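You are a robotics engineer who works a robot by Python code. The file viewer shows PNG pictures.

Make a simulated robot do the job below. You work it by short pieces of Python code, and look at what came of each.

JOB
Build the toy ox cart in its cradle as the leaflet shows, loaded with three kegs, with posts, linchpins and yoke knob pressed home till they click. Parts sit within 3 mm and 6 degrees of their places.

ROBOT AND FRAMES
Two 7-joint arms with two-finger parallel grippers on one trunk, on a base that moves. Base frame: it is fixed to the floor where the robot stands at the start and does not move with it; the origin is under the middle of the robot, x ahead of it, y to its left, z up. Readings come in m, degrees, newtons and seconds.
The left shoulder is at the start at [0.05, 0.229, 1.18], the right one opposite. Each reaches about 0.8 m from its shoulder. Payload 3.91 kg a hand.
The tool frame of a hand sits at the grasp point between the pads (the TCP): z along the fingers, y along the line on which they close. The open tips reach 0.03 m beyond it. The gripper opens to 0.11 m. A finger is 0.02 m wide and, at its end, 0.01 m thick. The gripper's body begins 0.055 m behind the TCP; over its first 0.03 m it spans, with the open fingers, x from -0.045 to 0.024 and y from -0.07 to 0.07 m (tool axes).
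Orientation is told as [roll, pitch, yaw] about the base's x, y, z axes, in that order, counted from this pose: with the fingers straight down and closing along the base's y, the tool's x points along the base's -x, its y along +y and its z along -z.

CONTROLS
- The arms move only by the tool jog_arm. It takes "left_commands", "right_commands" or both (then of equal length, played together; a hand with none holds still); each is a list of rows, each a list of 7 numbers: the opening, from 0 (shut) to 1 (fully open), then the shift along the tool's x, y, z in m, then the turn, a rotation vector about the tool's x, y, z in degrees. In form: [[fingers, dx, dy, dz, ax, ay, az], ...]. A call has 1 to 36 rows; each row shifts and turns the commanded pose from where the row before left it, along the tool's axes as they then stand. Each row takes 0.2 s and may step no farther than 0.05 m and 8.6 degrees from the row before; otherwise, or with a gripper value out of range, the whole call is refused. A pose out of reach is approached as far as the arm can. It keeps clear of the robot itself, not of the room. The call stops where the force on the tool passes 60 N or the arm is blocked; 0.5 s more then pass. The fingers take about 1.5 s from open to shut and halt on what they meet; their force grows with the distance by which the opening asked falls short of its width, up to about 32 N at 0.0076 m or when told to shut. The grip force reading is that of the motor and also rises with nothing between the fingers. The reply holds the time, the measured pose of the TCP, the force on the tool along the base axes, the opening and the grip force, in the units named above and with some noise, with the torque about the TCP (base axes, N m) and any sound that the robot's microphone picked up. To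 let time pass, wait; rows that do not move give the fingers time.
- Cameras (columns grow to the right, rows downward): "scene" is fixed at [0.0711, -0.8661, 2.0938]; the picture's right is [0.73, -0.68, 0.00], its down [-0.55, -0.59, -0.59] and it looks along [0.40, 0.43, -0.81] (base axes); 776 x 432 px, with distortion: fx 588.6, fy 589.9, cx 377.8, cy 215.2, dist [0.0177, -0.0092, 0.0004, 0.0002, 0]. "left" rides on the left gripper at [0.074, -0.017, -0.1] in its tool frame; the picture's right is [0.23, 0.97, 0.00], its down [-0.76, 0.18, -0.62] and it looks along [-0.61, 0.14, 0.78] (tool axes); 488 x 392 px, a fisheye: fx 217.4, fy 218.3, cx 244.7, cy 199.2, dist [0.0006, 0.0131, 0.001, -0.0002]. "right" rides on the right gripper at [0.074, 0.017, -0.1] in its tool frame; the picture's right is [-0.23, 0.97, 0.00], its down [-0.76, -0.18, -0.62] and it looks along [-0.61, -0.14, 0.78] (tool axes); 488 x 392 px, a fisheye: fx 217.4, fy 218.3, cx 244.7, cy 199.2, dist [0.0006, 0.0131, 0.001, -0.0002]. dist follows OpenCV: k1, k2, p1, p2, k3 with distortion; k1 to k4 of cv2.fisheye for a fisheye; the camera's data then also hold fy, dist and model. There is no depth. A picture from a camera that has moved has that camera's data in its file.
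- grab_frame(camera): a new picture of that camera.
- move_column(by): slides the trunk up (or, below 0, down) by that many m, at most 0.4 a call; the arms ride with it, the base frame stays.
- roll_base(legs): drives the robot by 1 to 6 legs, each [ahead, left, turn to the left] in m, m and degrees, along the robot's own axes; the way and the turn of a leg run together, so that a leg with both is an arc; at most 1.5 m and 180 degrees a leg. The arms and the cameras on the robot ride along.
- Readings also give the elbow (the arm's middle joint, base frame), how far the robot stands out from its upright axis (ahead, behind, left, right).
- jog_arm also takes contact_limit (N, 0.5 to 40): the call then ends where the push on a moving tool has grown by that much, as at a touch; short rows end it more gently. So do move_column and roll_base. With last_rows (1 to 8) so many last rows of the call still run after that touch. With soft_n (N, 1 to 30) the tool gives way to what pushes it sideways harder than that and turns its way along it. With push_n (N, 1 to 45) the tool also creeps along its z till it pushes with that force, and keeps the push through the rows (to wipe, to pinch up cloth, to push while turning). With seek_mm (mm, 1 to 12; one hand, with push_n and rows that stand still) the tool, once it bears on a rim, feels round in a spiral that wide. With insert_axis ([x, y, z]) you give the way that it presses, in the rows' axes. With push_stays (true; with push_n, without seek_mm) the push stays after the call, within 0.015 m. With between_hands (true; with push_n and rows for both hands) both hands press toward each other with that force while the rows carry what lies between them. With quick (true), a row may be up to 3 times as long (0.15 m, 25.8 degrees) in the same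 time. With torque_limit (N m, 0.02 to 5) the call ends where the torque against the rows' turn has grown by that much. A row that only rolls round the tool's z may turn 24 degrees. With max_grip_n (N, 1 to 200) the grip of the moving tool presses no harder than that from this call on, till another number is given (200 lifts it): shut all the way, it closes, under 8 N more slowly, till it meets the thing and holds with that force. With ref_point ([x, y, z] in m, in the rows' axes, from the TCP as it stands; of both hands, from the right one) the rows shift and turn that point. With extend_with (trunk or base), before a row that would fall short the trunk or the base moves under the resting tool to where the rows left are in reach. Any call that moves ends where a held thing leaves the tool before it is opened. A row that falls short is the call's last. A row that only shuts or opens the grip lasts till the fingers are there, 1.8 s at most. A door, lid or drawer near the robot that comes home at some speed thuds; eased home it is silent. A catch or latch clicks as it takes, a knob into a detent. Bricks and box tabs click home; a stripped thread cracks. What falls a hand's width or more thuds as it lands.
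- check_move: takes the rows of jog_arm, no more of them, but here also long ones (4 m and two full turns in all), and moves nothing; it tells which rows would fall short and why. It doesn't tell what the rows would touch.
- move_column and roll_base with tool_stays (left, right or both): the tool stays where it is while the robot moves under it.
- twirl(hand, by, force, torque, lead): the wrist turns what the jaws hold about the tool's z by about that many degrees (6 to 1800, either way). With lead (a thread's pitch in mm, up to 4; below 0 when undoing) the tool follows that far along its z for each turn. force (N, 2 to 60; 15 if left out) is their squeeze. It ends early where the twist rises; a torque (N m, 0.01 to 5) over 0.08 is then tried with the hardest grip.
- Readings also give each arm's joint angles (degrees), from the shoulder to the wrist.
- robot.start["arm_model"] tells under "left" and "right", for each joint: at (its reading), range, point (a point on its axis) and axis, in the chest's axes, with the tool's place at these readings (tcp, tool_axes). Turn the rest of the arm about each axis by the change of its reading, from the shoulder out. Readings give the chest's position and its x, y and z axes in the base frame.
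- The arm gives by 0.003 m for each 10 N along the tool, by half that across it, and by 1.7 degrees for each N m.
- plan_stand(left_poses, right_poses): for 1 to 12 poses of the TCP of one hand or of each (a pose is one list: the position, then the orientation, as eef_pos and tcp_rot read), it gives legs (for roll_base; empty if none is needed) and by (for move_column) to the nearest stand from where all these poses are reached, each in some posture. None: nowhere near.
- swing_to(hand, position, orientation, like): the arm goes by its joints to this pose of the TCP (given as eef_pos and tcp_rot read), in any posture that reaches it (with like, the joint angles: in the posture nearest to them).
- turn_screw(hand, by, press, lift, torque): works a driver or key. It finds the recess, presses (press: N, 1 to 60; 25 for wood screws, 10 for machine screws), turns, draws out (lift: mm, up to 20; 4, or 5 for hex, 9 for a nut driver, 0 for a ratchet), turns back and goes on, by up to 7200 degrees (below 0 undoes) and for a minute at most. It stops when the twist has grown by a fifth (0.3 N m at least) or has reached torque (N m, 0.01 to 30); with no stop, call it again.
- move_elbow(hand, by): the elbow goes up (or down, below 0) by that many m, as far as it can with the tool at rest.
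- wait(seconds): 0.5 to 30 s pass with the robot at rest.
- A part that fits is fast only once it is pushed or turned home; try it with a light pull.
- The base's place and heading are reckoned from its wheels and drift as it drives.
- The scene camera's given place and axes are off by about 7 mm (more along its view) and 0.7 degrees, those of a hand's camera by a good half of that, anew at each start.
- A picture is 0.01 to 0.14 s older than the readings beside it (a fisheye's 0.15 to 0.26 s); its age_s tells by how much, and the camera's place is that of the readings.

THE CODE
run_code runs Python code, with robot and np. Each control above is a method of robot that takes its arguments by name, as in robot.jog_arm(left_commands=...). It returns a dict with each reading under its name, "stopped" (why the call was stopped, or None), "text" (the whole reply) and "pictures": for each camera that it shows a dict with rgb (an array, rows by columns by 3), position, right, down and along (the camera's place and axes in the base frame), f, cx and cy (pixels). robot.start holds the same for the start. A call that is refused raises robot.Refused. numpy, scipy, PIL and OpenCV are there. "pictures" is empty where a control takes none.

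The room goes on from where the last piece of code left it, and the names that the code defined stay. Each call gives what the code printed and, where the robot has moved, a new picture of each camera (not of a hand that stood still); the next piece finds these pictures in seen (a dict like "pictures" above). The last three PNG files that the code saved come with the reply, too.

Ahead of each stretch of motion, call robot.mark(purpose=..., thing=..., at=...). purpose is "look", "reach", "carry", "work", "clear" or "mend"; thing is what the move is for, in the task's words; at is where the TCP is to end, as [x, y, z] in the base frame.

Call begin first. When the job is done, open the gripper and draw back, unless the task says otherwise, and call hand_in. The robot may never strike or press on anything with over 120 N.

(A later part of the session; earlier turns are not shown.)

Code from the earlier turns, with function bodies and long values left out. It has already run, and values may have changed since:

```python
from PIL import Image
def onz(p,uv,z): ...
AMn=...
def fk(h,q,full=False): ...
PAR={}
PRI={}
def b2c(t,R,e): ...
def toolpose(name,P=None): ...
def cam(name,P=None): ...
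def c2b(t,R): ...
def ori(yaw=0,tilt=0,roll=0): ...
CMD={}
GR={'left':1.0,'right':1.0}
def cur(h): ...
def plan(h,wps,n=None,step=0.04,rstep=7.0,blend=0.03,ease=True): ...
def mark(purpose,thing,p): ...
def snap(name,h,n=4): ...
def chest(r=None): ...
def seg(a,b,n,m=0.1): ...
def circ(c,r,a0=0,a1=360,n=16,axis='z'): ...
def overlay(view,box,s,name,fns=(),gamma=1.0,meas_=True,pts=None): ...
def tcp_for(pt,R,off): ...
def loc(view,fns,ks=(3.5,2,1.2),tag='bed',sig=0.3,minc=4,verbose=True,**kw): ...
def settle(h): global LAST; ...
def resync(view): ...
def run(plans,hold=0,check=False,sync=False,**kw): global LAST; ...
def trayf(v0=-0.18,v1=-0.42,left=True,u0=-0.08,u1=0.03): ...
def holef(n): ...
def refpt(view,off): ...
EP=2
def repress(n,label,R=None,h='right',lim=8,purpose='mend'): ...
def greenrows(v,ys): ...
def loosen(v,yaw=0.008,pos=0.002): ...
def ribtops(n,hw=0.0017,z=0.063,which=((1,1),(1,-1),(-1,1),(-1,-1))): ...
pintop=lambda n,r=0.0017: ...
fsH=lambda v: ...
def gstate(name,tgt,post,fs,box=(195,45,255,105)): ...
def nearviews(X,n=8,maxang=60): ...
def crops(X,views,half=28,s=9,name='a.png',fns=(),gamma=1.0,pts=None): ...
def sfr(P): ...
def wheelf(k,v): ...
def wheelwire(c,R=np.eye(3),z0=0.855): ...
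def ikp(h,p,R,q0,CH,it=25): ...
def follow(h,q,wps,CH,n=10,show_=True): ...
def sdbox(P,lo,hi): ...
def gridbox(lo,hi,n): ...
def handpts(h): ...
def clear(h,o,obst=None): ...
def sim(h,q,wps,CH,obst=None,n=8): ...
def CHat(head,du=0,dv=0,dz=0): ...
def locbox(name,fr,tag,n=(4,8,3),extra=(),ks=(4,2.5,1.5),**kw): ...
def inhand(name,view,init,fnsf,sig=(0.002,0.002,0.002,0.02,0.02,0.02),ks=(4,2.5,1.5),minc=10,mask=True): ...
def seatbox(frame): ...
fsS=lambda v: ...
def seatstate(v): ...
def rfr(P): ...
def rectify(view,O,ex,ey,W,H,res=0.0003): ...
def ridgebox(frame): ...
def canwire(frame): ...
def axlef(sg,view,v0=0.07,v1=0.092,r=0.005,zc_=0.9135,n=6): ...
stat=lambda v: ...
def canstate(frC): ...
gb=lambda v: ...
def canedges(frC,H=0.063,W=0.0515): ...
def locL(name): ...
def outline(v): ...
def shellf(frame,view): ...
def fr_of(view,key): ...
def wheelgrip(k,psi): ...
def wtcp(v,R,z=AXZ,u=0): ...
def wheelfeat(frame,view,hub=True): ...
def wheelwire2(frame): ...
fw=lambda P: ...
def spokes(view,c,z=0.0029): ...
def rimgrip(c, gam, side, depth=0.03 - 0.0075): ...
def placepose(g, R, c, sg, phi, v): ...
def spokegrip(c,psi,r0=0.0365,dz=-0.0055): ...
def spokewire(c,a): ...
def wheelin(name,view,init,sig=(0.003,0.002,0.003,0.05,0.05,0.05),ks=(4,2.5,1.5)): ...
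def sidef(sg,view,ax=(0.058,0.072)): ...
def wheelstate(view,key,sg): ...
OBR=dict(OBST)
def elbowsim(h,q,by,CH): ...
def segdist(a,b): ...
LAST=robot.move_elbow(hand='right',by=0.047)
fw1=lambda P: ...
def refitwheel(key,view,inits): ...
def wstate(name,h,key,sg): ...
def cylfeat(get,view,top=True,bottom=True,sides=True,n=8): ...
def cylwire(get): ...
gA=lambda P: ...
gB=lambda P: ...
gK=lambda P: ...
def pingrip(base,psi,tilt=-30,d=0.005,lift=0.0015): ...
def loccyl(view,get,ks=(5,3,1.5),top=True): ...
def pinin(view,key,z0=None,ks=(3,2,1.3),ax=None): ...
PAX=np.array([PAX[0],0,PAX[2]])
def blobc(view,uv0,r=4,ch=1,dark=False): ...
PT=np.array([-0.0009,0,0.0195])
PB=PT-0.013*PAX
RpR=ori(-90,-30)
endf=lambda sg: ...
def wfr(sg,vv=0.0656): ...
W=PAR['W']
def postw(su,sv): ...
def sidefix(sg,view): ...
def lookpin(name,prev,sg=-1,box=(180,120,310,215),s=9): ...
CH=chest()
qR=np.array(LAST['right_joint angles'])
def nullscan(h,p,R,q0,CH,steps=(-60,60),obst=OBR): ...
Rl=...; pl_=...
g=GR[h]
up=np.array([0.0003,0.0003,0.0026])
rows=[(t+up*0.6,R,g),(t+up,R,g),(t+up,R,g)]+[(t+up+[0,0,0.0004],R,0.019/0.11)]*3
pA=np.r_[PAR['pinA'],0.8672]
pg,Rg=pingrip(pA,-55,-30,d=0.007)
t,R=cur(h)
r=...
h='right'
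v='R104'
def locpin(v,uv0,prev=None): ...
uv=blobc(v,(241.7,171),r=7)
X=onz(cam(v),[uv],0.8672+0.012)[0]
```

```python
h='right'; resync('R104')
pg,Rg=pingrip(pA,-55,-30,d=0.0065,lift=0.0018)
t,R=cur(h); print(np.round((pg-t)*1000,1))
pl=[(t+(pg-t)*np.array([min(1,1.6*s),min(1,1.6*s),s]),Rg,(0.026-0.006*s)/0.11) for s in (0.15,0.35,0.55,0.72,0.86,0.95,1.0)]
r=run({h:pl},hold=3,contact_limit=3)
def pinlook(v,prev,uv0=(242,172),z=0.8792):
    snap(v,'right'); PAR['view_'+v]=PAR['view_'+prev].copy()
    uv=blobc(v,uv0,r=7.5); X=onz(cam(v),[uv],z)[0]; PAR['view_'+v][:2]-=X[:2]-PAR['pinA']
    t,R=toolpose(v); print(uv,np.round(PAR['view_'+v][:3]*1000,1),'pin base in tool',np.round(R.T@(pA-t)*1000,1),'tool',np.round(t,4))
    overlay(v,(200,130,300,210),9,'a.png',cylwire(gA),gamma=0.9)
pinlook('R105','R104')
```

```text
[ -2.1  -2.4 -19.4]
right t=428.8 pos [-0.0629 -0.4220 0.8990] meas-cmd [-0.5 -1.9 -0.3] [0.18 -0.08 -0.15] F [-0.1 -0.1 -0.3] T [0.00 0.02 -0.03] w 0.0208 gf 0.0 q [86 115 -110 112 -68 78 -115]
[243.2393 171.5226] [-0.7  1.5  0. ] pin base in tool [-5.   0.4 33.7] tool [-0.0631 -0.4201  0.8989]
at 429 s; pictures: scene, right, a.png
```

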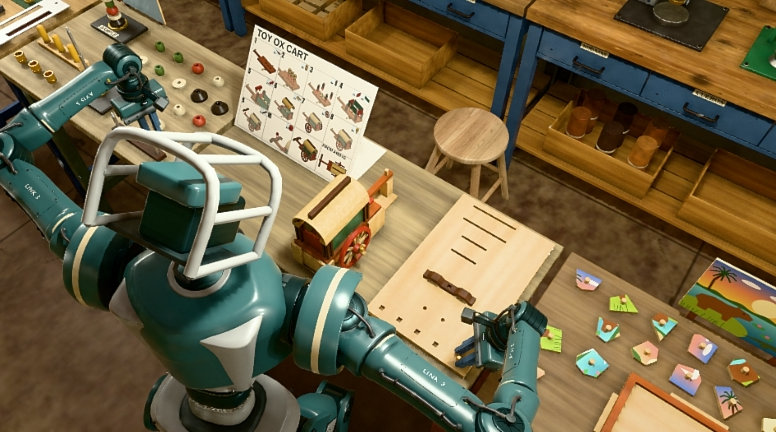

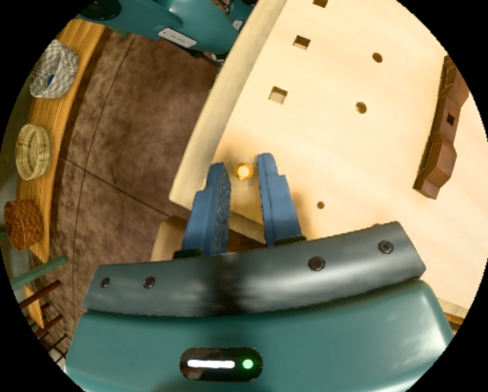

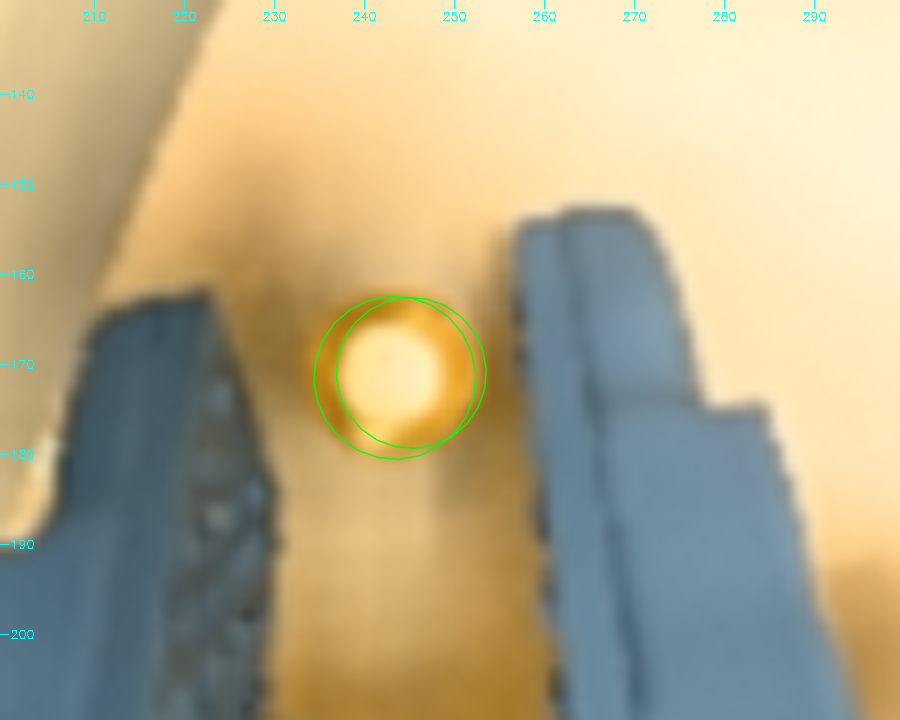

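```python
h='right'; resync('R105')
t,R=cur(h)
r=run({h:[(t,R,0.0)]},hold=2,max_grip_n=30)
snap('R106',h); PAR['view_R106']=PAR['view_R105'].copy(); print(blobc('R106',(242.5,171.5),r=7.5))
if 0.009<r['right_gripper_width']<0.0125:
    mark('carry','linchpin',tcp_for([0,0.0854,0.9185],ori(77,-30),np.array([-0.005,0,0.0337])))
    r=run({h:[(t+[0,0,z],R,0.0) for z in (0.002,0.005,0.009,0.014,0.02,0.026)]},hold=1)
    snap('R107',h); PAR['view_R107']=PAR['view_R105'].copy(); print(blobc('R107',(242.5,171.5),r=7.5))
    a=overlay('R106',(215,145,275,200),11,None,[],gamma=0.9); b=overlay('R107',(215,145,275,200),11,None,[],gamma=0.9)
    Image.fromarray(np.hstack([a,b])).save('a.png')
```

```text
right t=429.8 pos [-0.0628 -0.4221 0.8990] meas-cmd [0.3 -2.0 0.1] [0.18 -0.08 -0.15] F [-0.2 0.1 0.1] T [-0.02 0.00 0.02] w 0.0102 gf 32.4 q [86 115 -110 112 -68 78 -115]
[242.7334 171.0927]
right t=431.6 pos [-0.0644 -0.4235 0.9248] meas-cmd [-1.2 -3.4 -0.1] [0.26 -0.03 -0.15] F [-0.5 -0.1 -0.4] T [0.01 -0.00 0.01] w 0.0102 gf 31.9 q [86 117 -106 114 -67 83 -113]
[242.6579 170.8264]
at 432 s; pictures: scene, right, a.png
```

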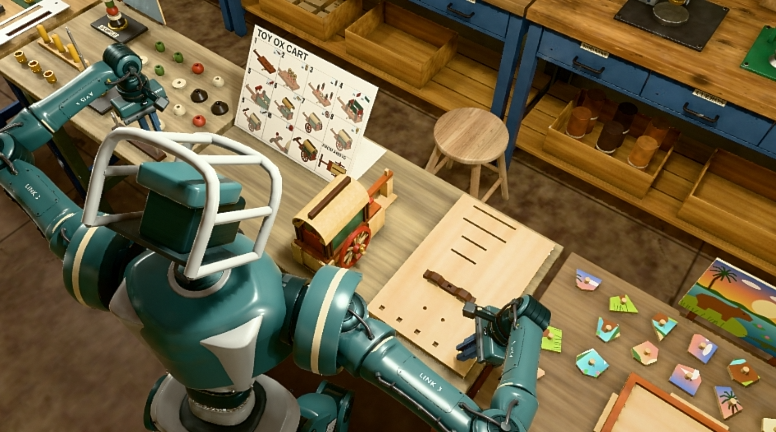

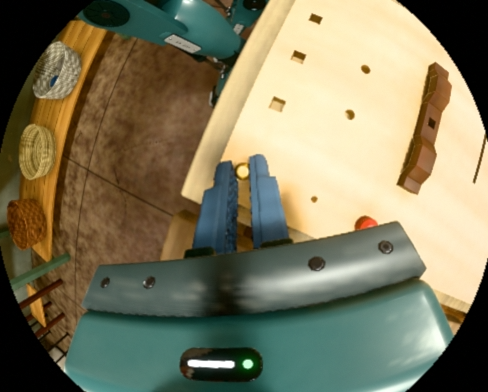

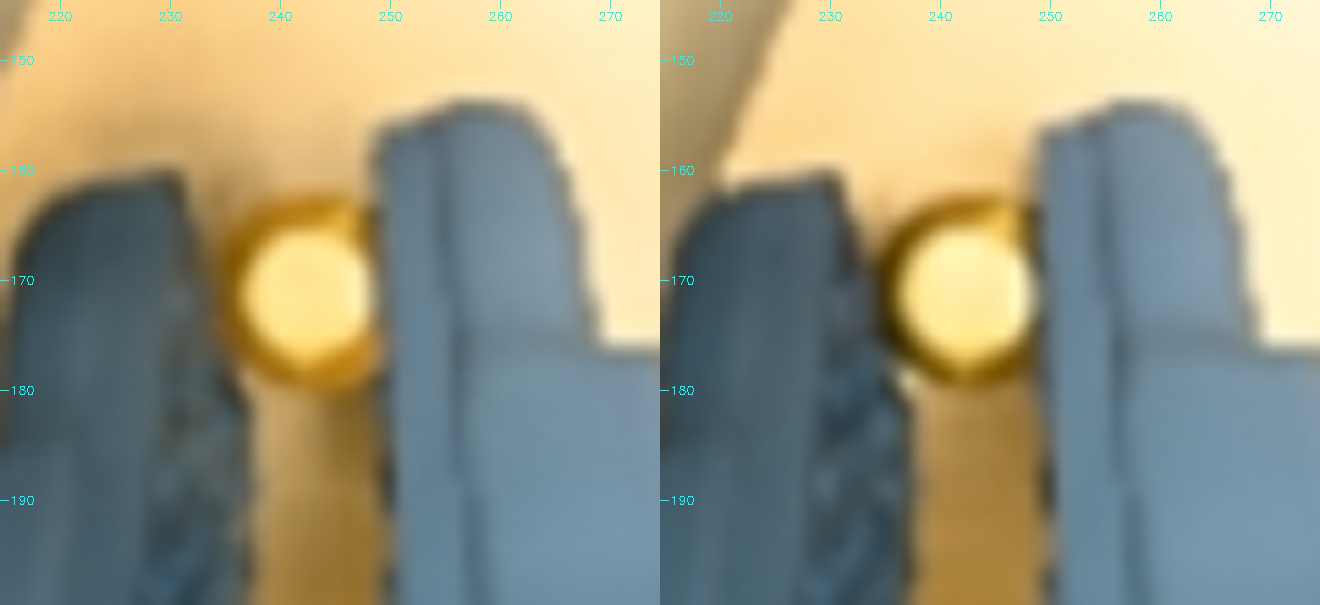

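```python
h='right'
PT1,PB1=PT.copy(),PB.copy()
v='R106'; t,R=toolpose(v)
uv=(blobc('R107',(242.5,171.2),r=7)); X=onz(cam(v),[uv],0.8672+0.013)[0]; PT=R.T@(X-t); PB=PT-0.013*PAX
print(uv,np.round(PT*1000,1),np.round(PB*1000,1))
# same estimate for the first pin, as a check of the method
t1,R1=toolpose('R95'); X1=onz(cam('R95'),[blobc('R95',(243.3,177.5),r=7)],refpt('R95',PT1)[2])[0]; print(np.round(R1.T@(X1-t1)*1000,1),np.round(PT1*1000,1))
CH=chest(); qR=np.array(LAST['right_joint angles'])
OBR.pop('yoke',None); OBR['yoke']=([0.054,-0.37,0.86],[0.078,-0.225,0.895])
def simfull(h,q,wps,CH):
    for w in wps:
        o=follow(h,q,[w],CH,n=8,show_=False); q=o[-1][2]; cl=min(clear(h,x,OBR) for x in o); P=o[-1][4]
        fo=min(min(sdbox(seg(x[4][3],x[4][5],8,0),*b).min()-0.05 for b in OBR.values()) for x in o)
        tip=min(min(sdbox(np.array([x[0]+x[1]@(PB-0.012*PAX),x[0]+x[1]@[0,0,0.03]]),*b).min() for b in OBR.values()) for x in o)
        print('%-6s'%w[2],np.round(w[0],3),np.round(q).astype(int),'err %.3f'%max(x[3] for x in o),'clr %.3f %s/%s'%cl,'fore %.3f tip %.3f'%(fo,tip),'elb',np.round(P[3],2))
    return q
for yaw in (77,):
  for dz in (0,0.09):
    Rl=ori(yaw,-30); pl_=tcp_for([0,0.0854,0.9185],Rl,PB); C2=(CH[0]+[0,0,dz],CH[1])
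    print(yaw,dz); t,R=cur(h); q0,_,_=ikp(h,t,R,qR,C2,it=80)
    q=simfull(h,q0,[((-0.065,-0.36,1.0),ori(-45,-27),'lift'),((-0.05,-0.12,1.135),ori(10,-15),'mid'),((-0.01,0.10,1.135),ori(60,-15),'mid2'),(pl_+[0,0.025,0.09],ori(yaw-4,-25),'pre'),(pl_+[0,0.002,0.025],Rl,'hover'),(pl_,Rl,'place')],C2)
```

```text
[242.6352 170.8783] [ 1.9  0.3 22.7] [-4.6  0.3 34. ]
[-1.4  0.  19.2] [-0.9  0.  19.5]
77 0
lift   [-0.065 -0.36   1.   ] [  89  113  -92  127  -65   93 -101] err 0.000 clr 0.088 body/yoke fore 0.188 tip 0.023 elb [-0.26 -0.57  1.18]
mid    [-0.05  -0.12   1.135] [103  50 -77 121 -55 106 -91] err 0.000 clr 0.117 body/ridge fore 0.224 tip 0.091 elb [ 0.   -0.4   1.23]
mid2   [-0.01   0.1    1.135] [ 103    3  -82   74  -70  114 -144] err 0.000 clr 0.111 body/ridge fore 0.166 tip 0.025 elb [ 0.01 -0.15  1.25]
pre    [0.003 0.123 1.04 ] [  96   -7  -93   60  -76  114 -164] err 0.000 clr 0.088 body/canopy fore 0.096 tip 0.042 elb [-0.01 -0.1   1.21]
hover  [0.003 0.1   0.975] [  90   -6  -98   63  -80  112 -167] err 0.000 clr 0.036 body/cartlow fore 0.047 tip 0.006 elb [-0.   -0.1   1.18]
place  [0.003 0.098 0.95 ] [  88   -6 -100   62  -81  110 -167] err 0.000 clr 0.029 fore/ridge fore 0.029 tip 0.004 elb [-0.   -0.11  1.16]
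77 0.09
lift   [-0.065 -0.36   1.   ] [  87  110 -109  123  -74   78 -106] err 0.000 clr 0.088 body/yoke fore 0.188 tip 0.023 elb [-0.25 -0.57  1.27]
mid    [-0.05  -0.12   1.135] [101  53 -92 127 -66  93 -95] err 0.000 clr 0.117 body/ridge fore 0.224 tip 0.091 elb [ 0.   -0.41  1.31]
mid2   [-0.01   0.1    1.135] [  98    5  -92   79  -73  103 -144] err 0.000 clr 0.111 body/ridge fore 0.202 tip 0.025 elb [ 0.02 -0.16  1.31]
pre    [0.003 0.123 1.04 ] [  89   -8 -101   59  -79  105 -165] err 0.000 clr 0.088 body/canopy fore 0.127 tip 0.042 elb [-0.01 -0.1   1.26]
hover  [0.003 0.1   0.975] [  83   -9 -106   57  -83  103 -170] err 0.000 clr 0.036 body/cartlow fore 0.076 tip 0.006 elb [-0.01 -0.09  1.23]
place  [0.003 0.098 0.95 ] [  77   -9 -102   55  -90  104 -171] err 0.001 clr 0.030 cam/cartlow fore 0.050 tip 0.004 elb [-0.02 -0.1   1.2 ]
at 432 s; pictures: none, as the robot has not moved
```

```python
h='right'
PT=np.array([0.0019,0,0.0227]); PB=PT-0.013*PAX
RpL=ori(77,-30); pl_=tcp_for([0,0.0854,0.9185],RpL,PB)
wps=[((-0.065,-0.37,1.0),ori(-45,-27),0),((-0.05,-0.12,1.14),ori(10,-15),0),((-0.01,0.105,1.14),ori(60,-15),0),(pl_+[0,0.025,0.09],ori(73,-25),0),(pl_+[0,0.006,0.04],RpL,0)]
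pl=plan(h,wps,step=0.04,rstep=7.5,blend=0.04); print(len(pl))
r=run({h:pl},check=True)
pl2=plan(h,wps+[(pl_-[0,0,0.004],RpL,0)],step=0.04,rstep=7.5,blend=0.04)
r=run({h:pl2},check=True)
print(min(min(sdbox(np.array([p+R@(PB-0.012*PAX),p+R@[0,0,0.03]]),*b).min() for k,b in OBR.items() if k!='tray') for p,R,g in pl))
```

```text
23
23 rows: every row is in reach
24 rows: every row is in reach
0.010408721254981018
at 432 s; pictures: scene
```

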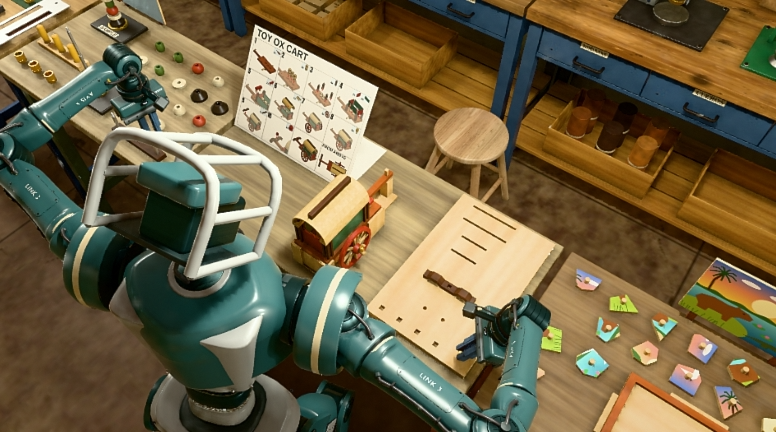

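```python
h='right'
r=run({h:pl},hold=4)
print(r['right_elbow'], b2c(np.array(r['right_elbow']),np.eye(3),PAR['ep%d'%EP])[0])
snap('R108',h); v='R108'; loosen(v,0.012,0.004)
fn=sidefix(1,v)+endf(1)+holef('axL')
t,R=wfr(1)(PAR)
wires=[circ([0,0,s_*W[2]],W[0],0,360,60)@R.T+t for s_ in (1,-1)]+[circ([0,0,W[3]],W[4],0,360,30)@R.T+t]
overlay(v,(130,70,370,240),6,'a.png',fn+wires,gamma=0.8)
```

```text
right t=437.1 pos [0.0036 0.1021 0.9942] meas-cmd [0.7 -1.9 4.0] [0.39 -0.09 0.05] F [0.2 -0.2 -0.2] T [0.03 0.01 -0.01] w 0.0102 gf 32.1 q [98 -7 -106 63 -69 108 -169]
[0.5686, -0.2951, 1.2182] [-0.0059 -0.1007  1.2182]
at 437 s; pictures: scene, right, a.png
```

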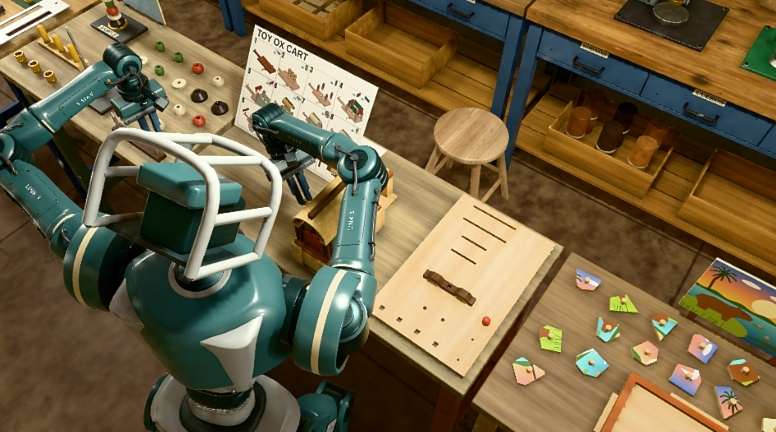

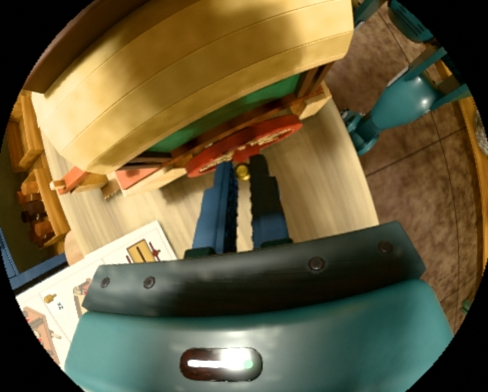

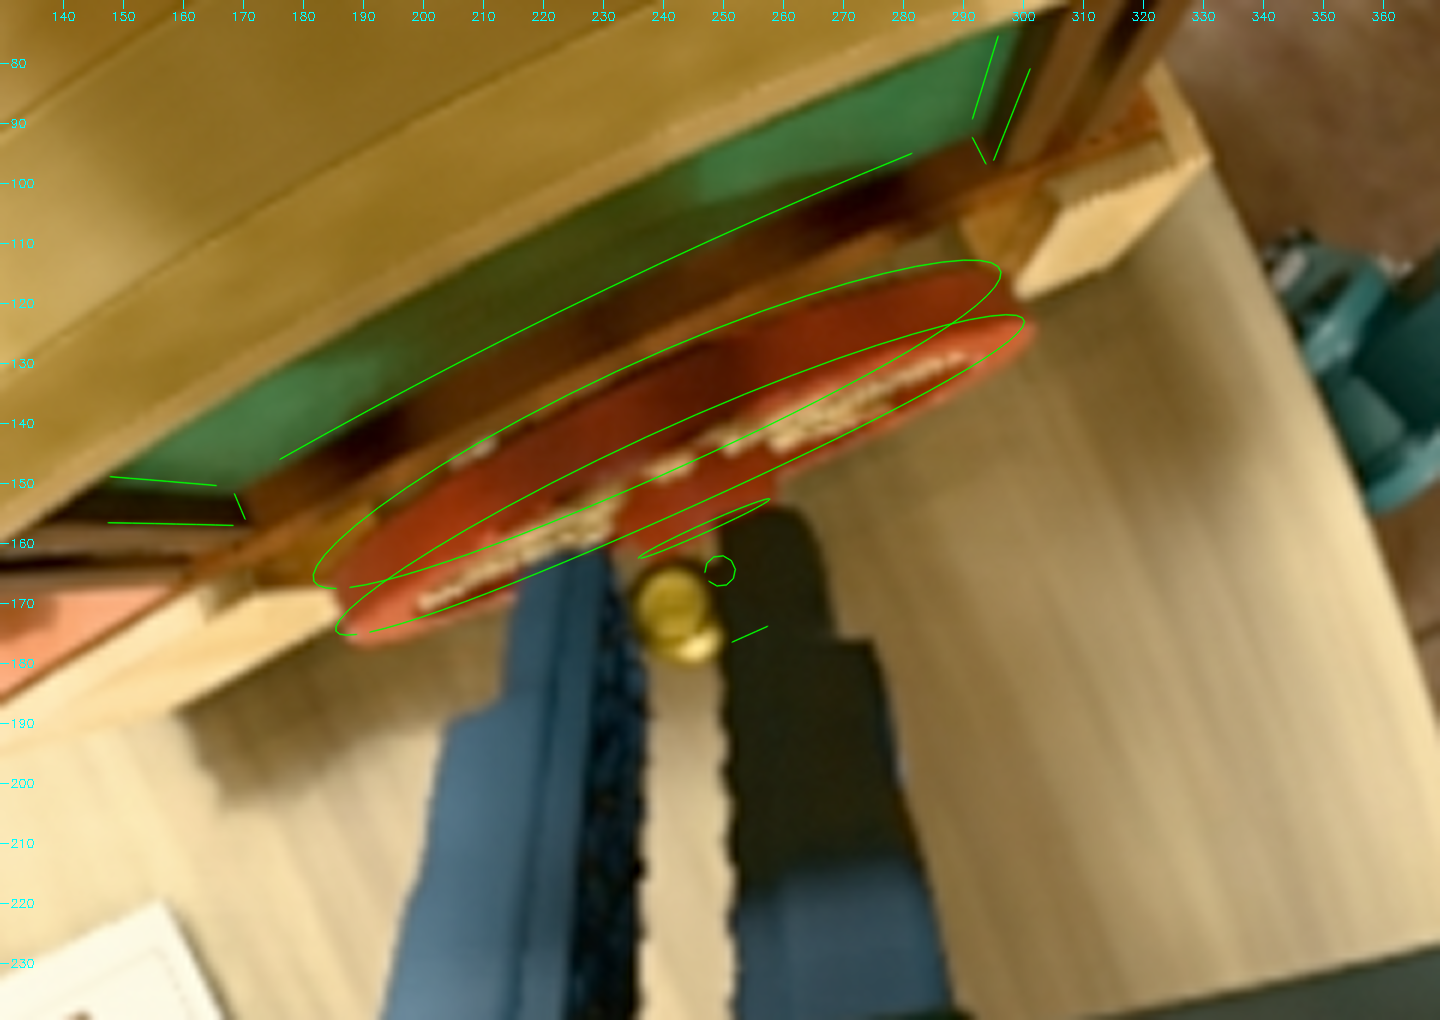

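```python
v='R108'
def fitside(v,sg,ks=(2.5,1.5,1.0),minc=2.0):
    loc(v,sidefix(sg,v),ks=ks,tag='side',mask=False,minc=minc)
def showpin(v,sg,box=(130,70,370,240),s=6,gamma=0.6):
    fn=sidefix(sg,v)+endf(sg)+holef('axR' if sg<0 else 'axL')
    hp=[refpt(v,PT),refpt(v,PB)]
    print('head top',np.round(hp[0],4),'underside',np.round(hp[1],4), 'axis',np.round(toolpose(v)[1]@PAX,3))
    t,R=wfr(sg)(PAR); t=t-[0,0,0.001]
    wires=[circ([0,0,s_*W[2]],W[0],0,360,60)@R.T+t for s_ in (1,-1)]+[circ([0,0,W[3]],W[4],0,360,30)@R.T+t]
    overlay(v,box,s,'a.png',fn+wires+[circ(hp[0],0.004,n=20)],gamma=gamma)
PAR['view_'+v]=np.array([0.0012,-0.001,0,0,0,0])
fitside(v,1); showpin(v,1)
```

```text
R108 side 48 med 0.29 | 
view corr [ 1.3 -1.2 -0.7] [ 0.06  0.02 -0.14] tool [0.0054 0.1    0.9938]
head top [0.0025 0.0875 0.975 ] underside [0.0025 0.0876 0.962 ] axis [-0.002 -0.01   1.   ]
at 437 s; pictures: a.png
```

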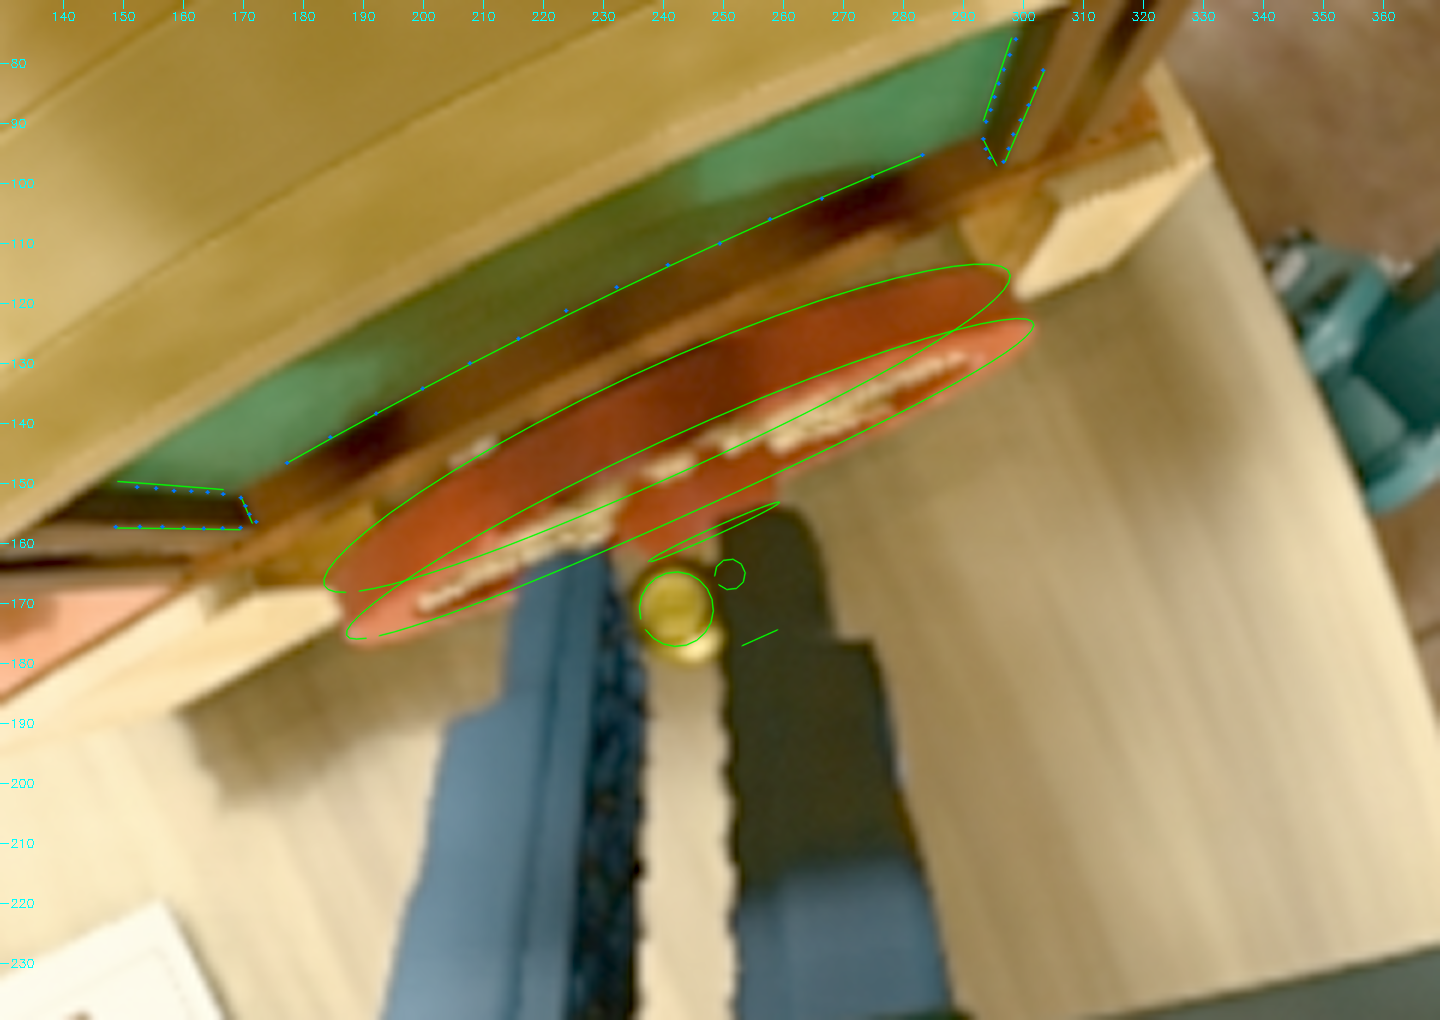

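```python
h='right'; resync('R108')
t,R=cur(h); tgt=t+np.array([0,0.0858,0.9325])-refpt('R108',PB)
pl=[(t+(tgt-t)*np.array([min(1,1.5*s),min(1,1.5*s),s]),R,0) for s in (0.1,0.25,0.4,0.55,0.68,0.78,0.86,0.92,0.97,1.0)]
r=run({h:pl},hold=4,contact_limit=2)
def lookL(v,prev,**kw):
    snap(v,'right'); PAR['view_'+v]=PAR['view_'+prev].copy(); loosen(v,0.008,0.003); fitside(v,1); showpin(v,1,**kw)
lookL('R109','R108')
```

```text
right t=440.1 pos [0.0001 0.0992 0.9640] meas-cmd [-2.8 1.0 -0.3] [0.49 -0.11 -0.05] F [0.1 -0.0 -0.3] T [0.02 0.04 0.01] w 0.0102 gf 31.6 q [95 -7 -108 64 -71 105 -168]
R109 side 48 med 0.33 | 
view corr [ 2.1  0.3 -0.6] [ 0.04  0.01 -0.09] tool [0.0021 0.0986 0.9636]
head top [-0.0008  0.0861  0.9448] underside [-0.0007  0.0862  0.9318] axis [-0.003 -0.012  1.   ]
at 440 s; pictures: scene, right, a.png
```

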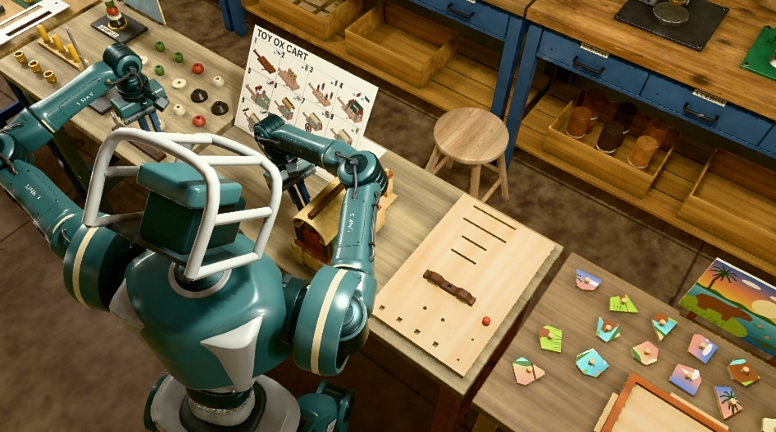

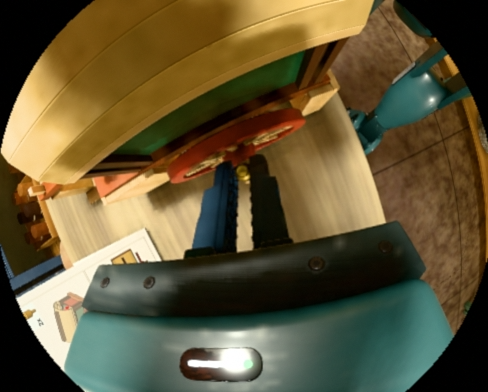

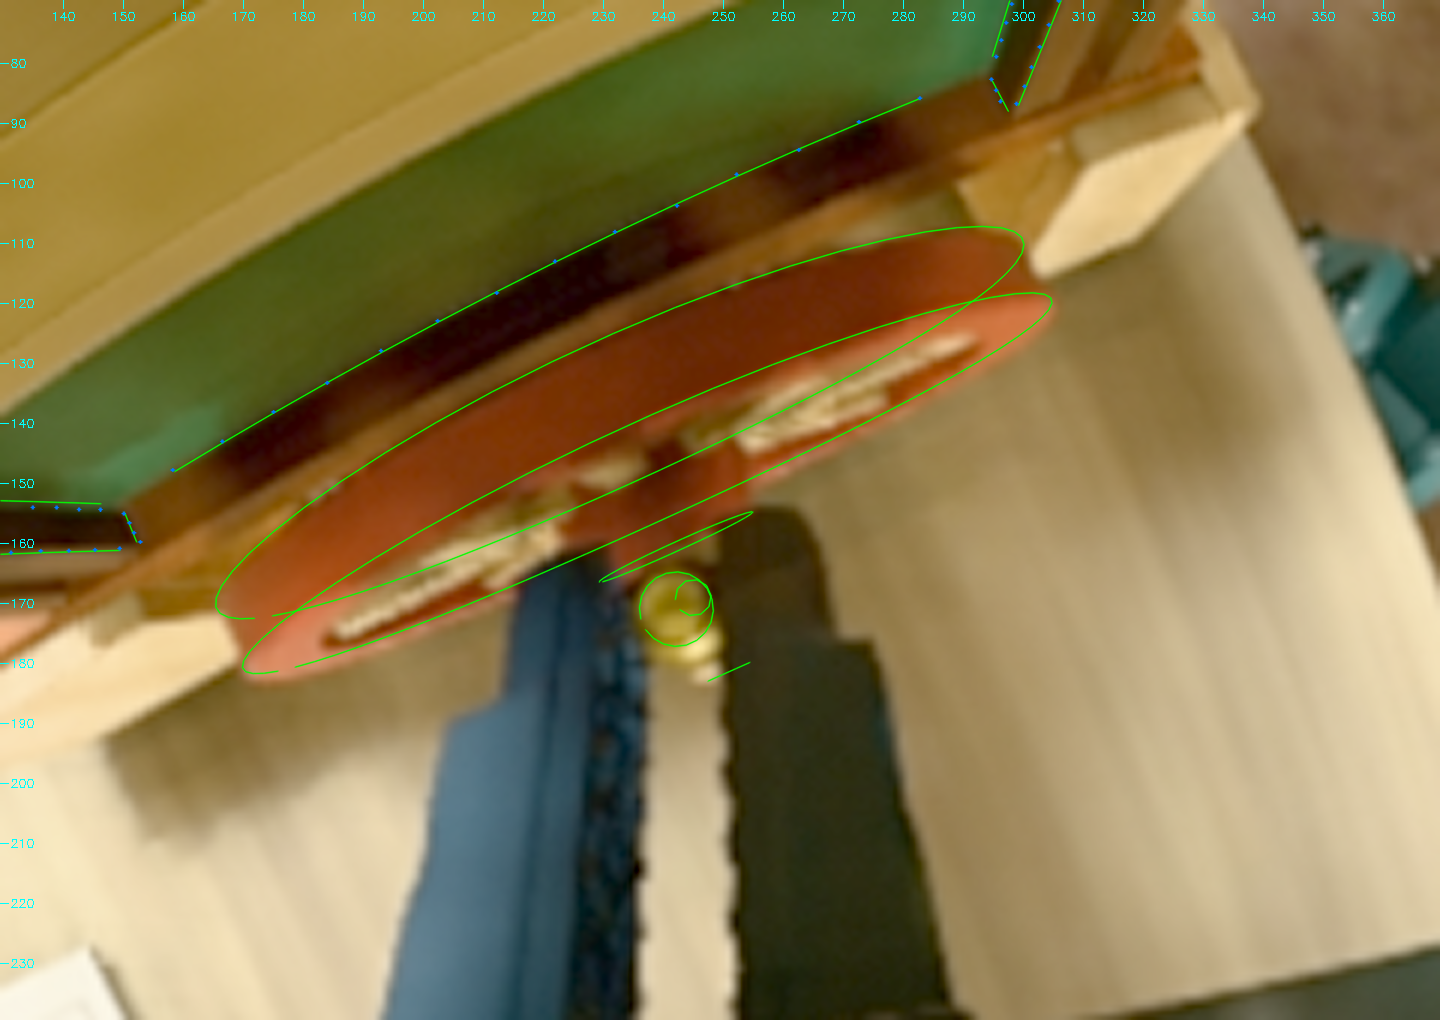

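```python
h='right'; resync('R109')
t,R=cur(h); d=np.array([0.0007,-0.0009,0])
r=run({h:[(t+d*0.5-[0,0,0.0003],R,0),(t+d-[0,0,0.0008],R,0),(t+d-[0,0,0.0015],R,0)]},hold=4,contact_limit=2)
if r['stopped']: settle(h)
lookL('R110','R109',box=(180,120,310,215),s=9)
```

```text
right t=441.7 pos [0.0004 0.0985 0.9625] meas-cmd [-2.4 0.8 0.4] [0.49 -0.11 -0.05] F [0.2 0.2 0.0] T [0.04 -0.01 0.00] w 0.0102 gf 32.0 q [95 -7 -108 64 -71 105 -168]
R110 side 48 med 0.34 | 
view corr [ 1.2 -0.4  0. ] [ 0.02  0.01 -0.12] tool [0.0019 0.0978 0.9625]
head top [-0.001   0.0853  0.9437] underside [-0.001   0.0854  0.9307] axis [-0.003 -0.011  1.   ]
at 442 s; pictures: scene, a.png
```

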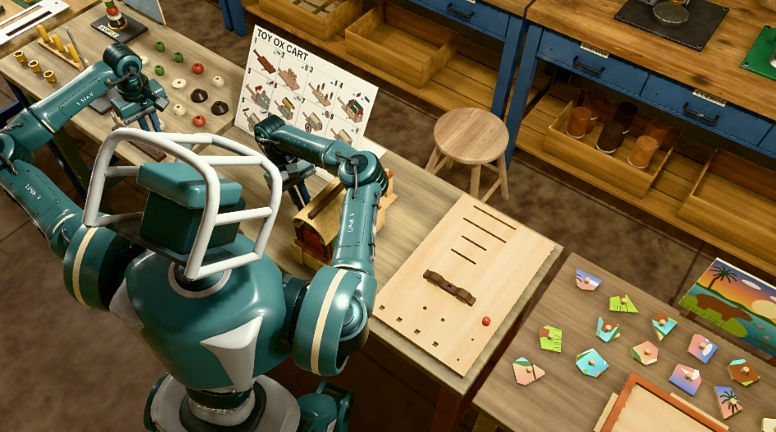

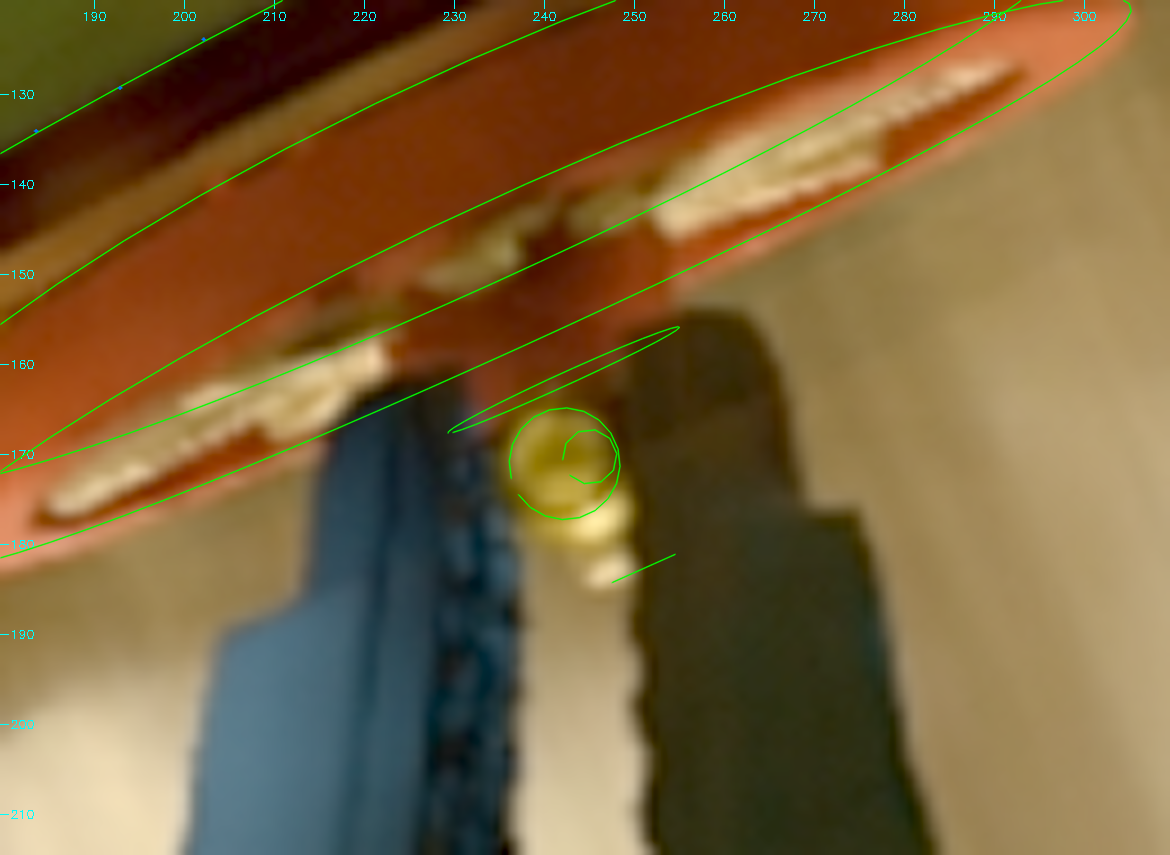

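```python
h='right'; resync('R110')
t,R=cur(h); d=np.array([0.0012,0.0,0])
r=run({h:[(t+d*0.5,R,0),(t+d-[0,0,0.0003],R,0)]},hold=4,contact_limit=2)
if r['stopped']: settle(h)
lookL('R111','R110',box=(180,120,310,215),s=9)
```

```text
right t=443.1 pos [0.0028 0.0989 0.9632] meas-cmd [-0.3 1.1 1.0] [0.27 -0.15 -0.00] F [-0.3 -0.0 -0.0] T [-0.00 -0.02 -0.01] w 0.0102 gf 31.7 q [95 -7 -108 64 -71 105 -168]
R111 side 46 med 0.29 | 
view corr [-0.1 -0.  -1. ] [ 0.07  0.04 -0.08] tool [0.0034 0.0978 0.9615]
head top [0.0004 0.0852 0.9427] underside [0.0005 0.0854 0.9297] axis [-0.002 -0.01   1.   ]
at 443 s; pictures: scene, a.png
```

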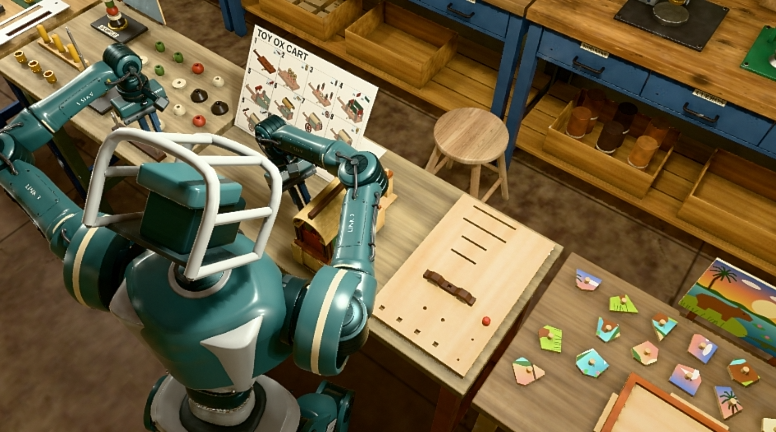

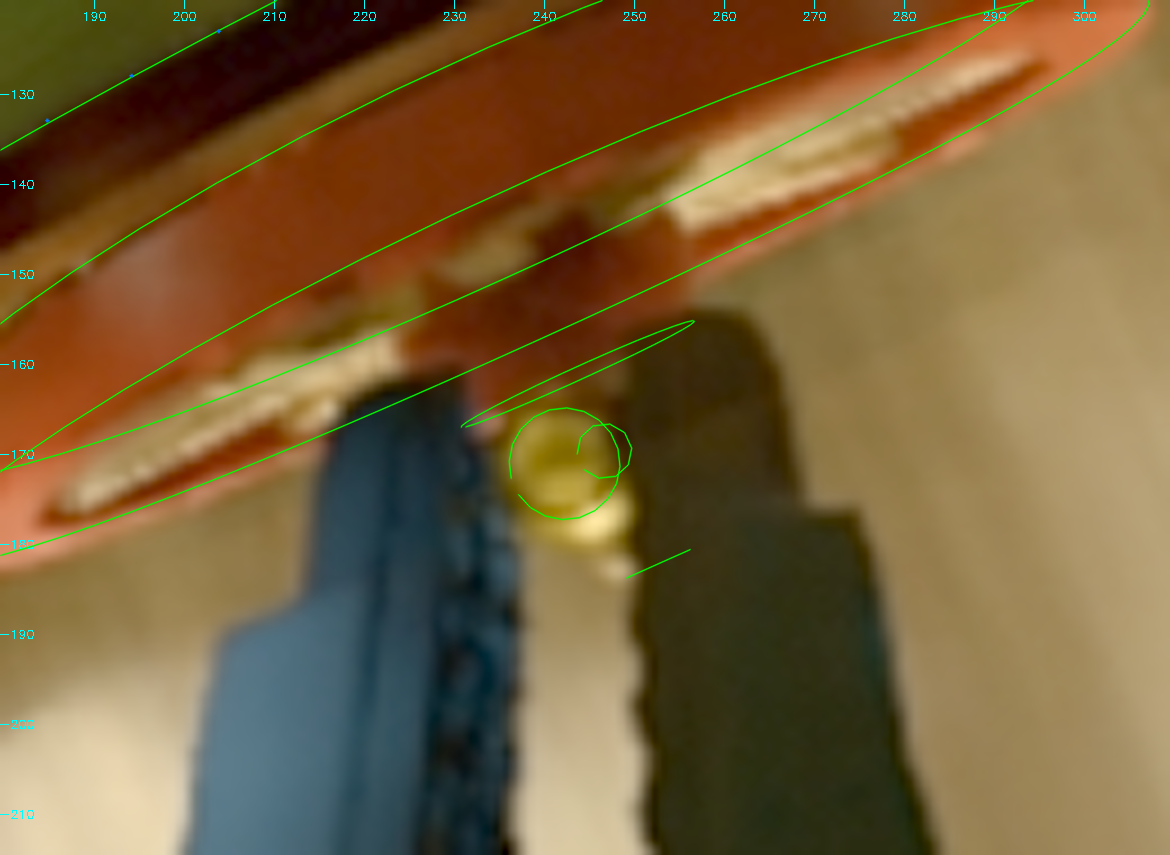

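```python
h='right'; resync('R111')
mark('work','linchpin',tcp_for([0,0.0854,0.9185],RpL,PB))
t,R=cur(h)
zs=np.cumsum([0.0008]*13)
r=run({h:[(t-[0,0,z],R,0) for z in zs]},hold=2,contact_limit=4)
if r['stopped']: settle(h)
lookL('R112','R111',box=(180,120,310,215),s=9)
```

```text
right t=445.5 pos [0.0022 0.0985 0.9582] meas-cmd [-1.1 0.7 7.1] [0.57 0.23 -0.15] F [-0.7 0.5 -1.0] T [0.02 0.04 0.00] w 0.0102 gf 32.3 q [94 -7 -108 63 -71 104 -169]
   ["stopped in row 9 (right hand): the force on the tool changed by as much as was asked; the commanded pose now lies on the row's line, as far along as the tool got"]
right t=446.0 pos [0.0025 0.0984 0.9582] meas-cmd [0.3 -0.0 0.0] [0.49 0.33 -0.10] F [-1.8 0.2 -0.8] T [0.03 0.12 0.00] w 0.0102 gf 32.1 q [94 -7 -108 63 -71 104 -169]
R112 side 45 med 0.29 | 
view corr [ 0.7 -0.1 -0.7] [ 0.    0.03 -0.06] tool [0.0032 0.0976 0.9567]
head top [0.0002 0.0851 0.9379] underside [0.0001 0.0853 0.9249] axis [ 0.006 -0.012  1.   ]
at 446 s; pictures: scene, right, a.png
```

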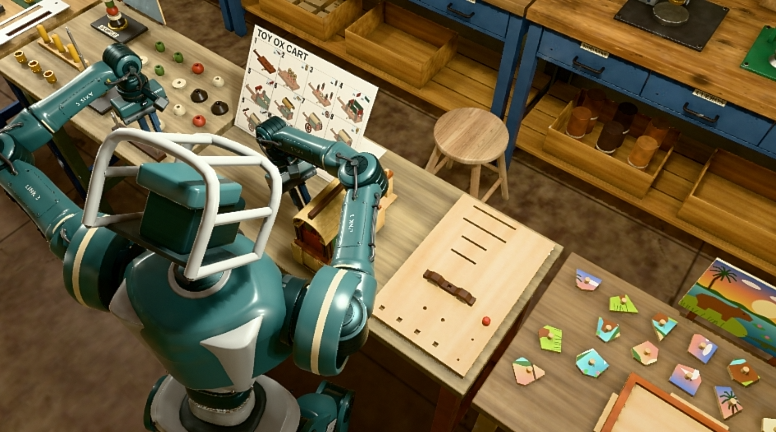

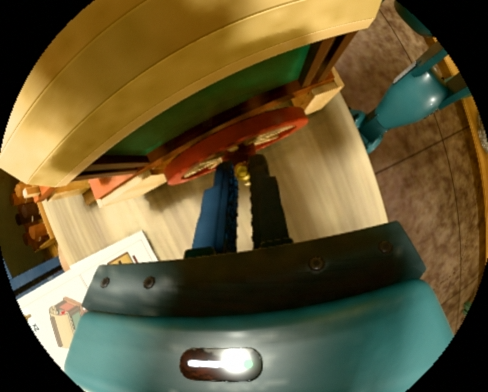

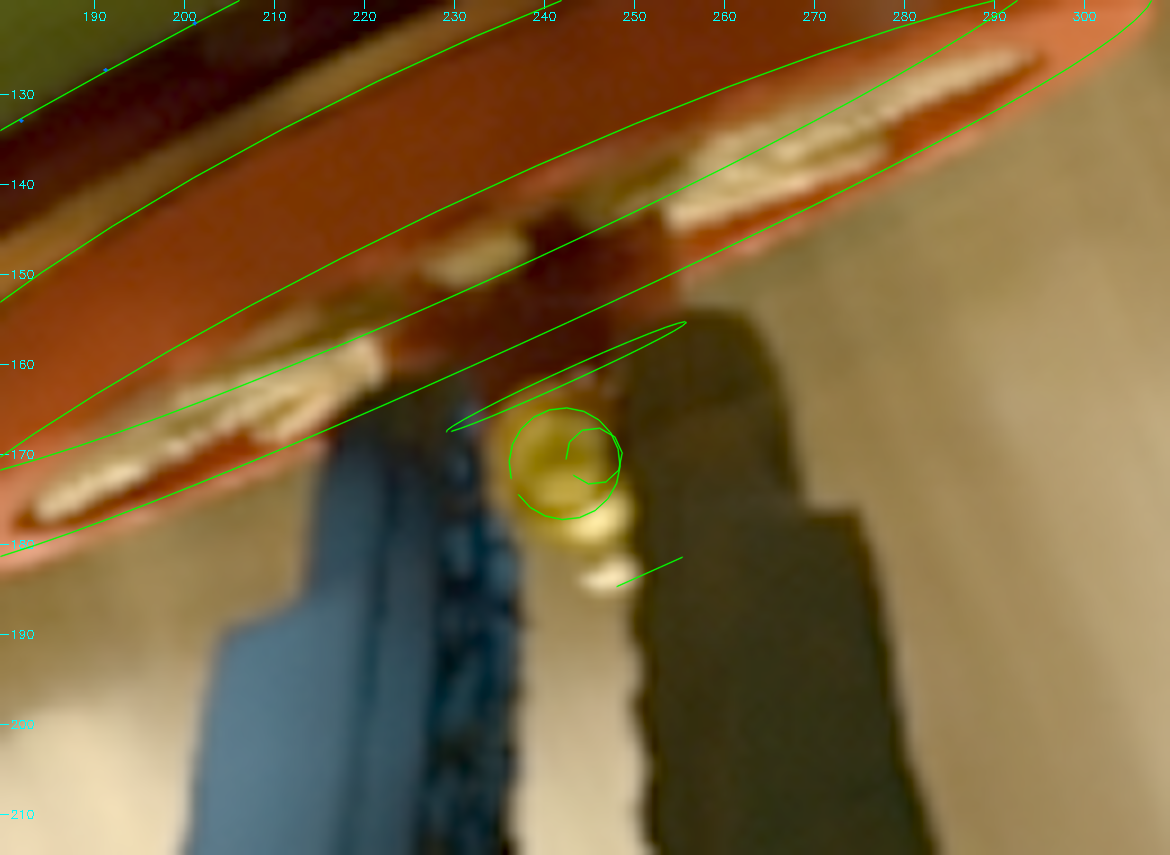

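```python
h='right'
t,_=cur(h); CMD[h]=c2b(t,RpL); t,R=cur(h)
zs=np.cumsum([0.0004]+[0.0008]*11)
r=run({h:[(t+np.array([-0.0005,0,0])*min(1,(i+1)/2)-[0,0,z],R,0) for i,z in enumerate(zs)]},hold=2,contact_limit=11)
if r['stopped']: settle(h)
lookL('R113','R112',box=(150,90,340,230),s=6)
```

```text
right t=448.9 pos [0.0019 0.0995 0.9510] meas-cmd [0.2 1.1 2.0] [0.14 0.15 -0.15] F [-1.3 -0.7 5.9] T [-0.10 0.07 -0.01] w 0.0104 gf 32.3 q [93 -7 -109 62 -72 104 -169]
   ['heard: snap']
R113 side 44 med 0.24 | 
view corr [ 0.4 -0.7 -0.5] [0.07 0.05 0.14] tool [0.0029 0.0982 0.9498]
head top [-0.0001  0.0857  0.9311] underside [-0.0001  0.0858  0.9181] axis [ 0.002 -0.008  1.   ]
at 449 s; pictures: scene, right, a.png
```

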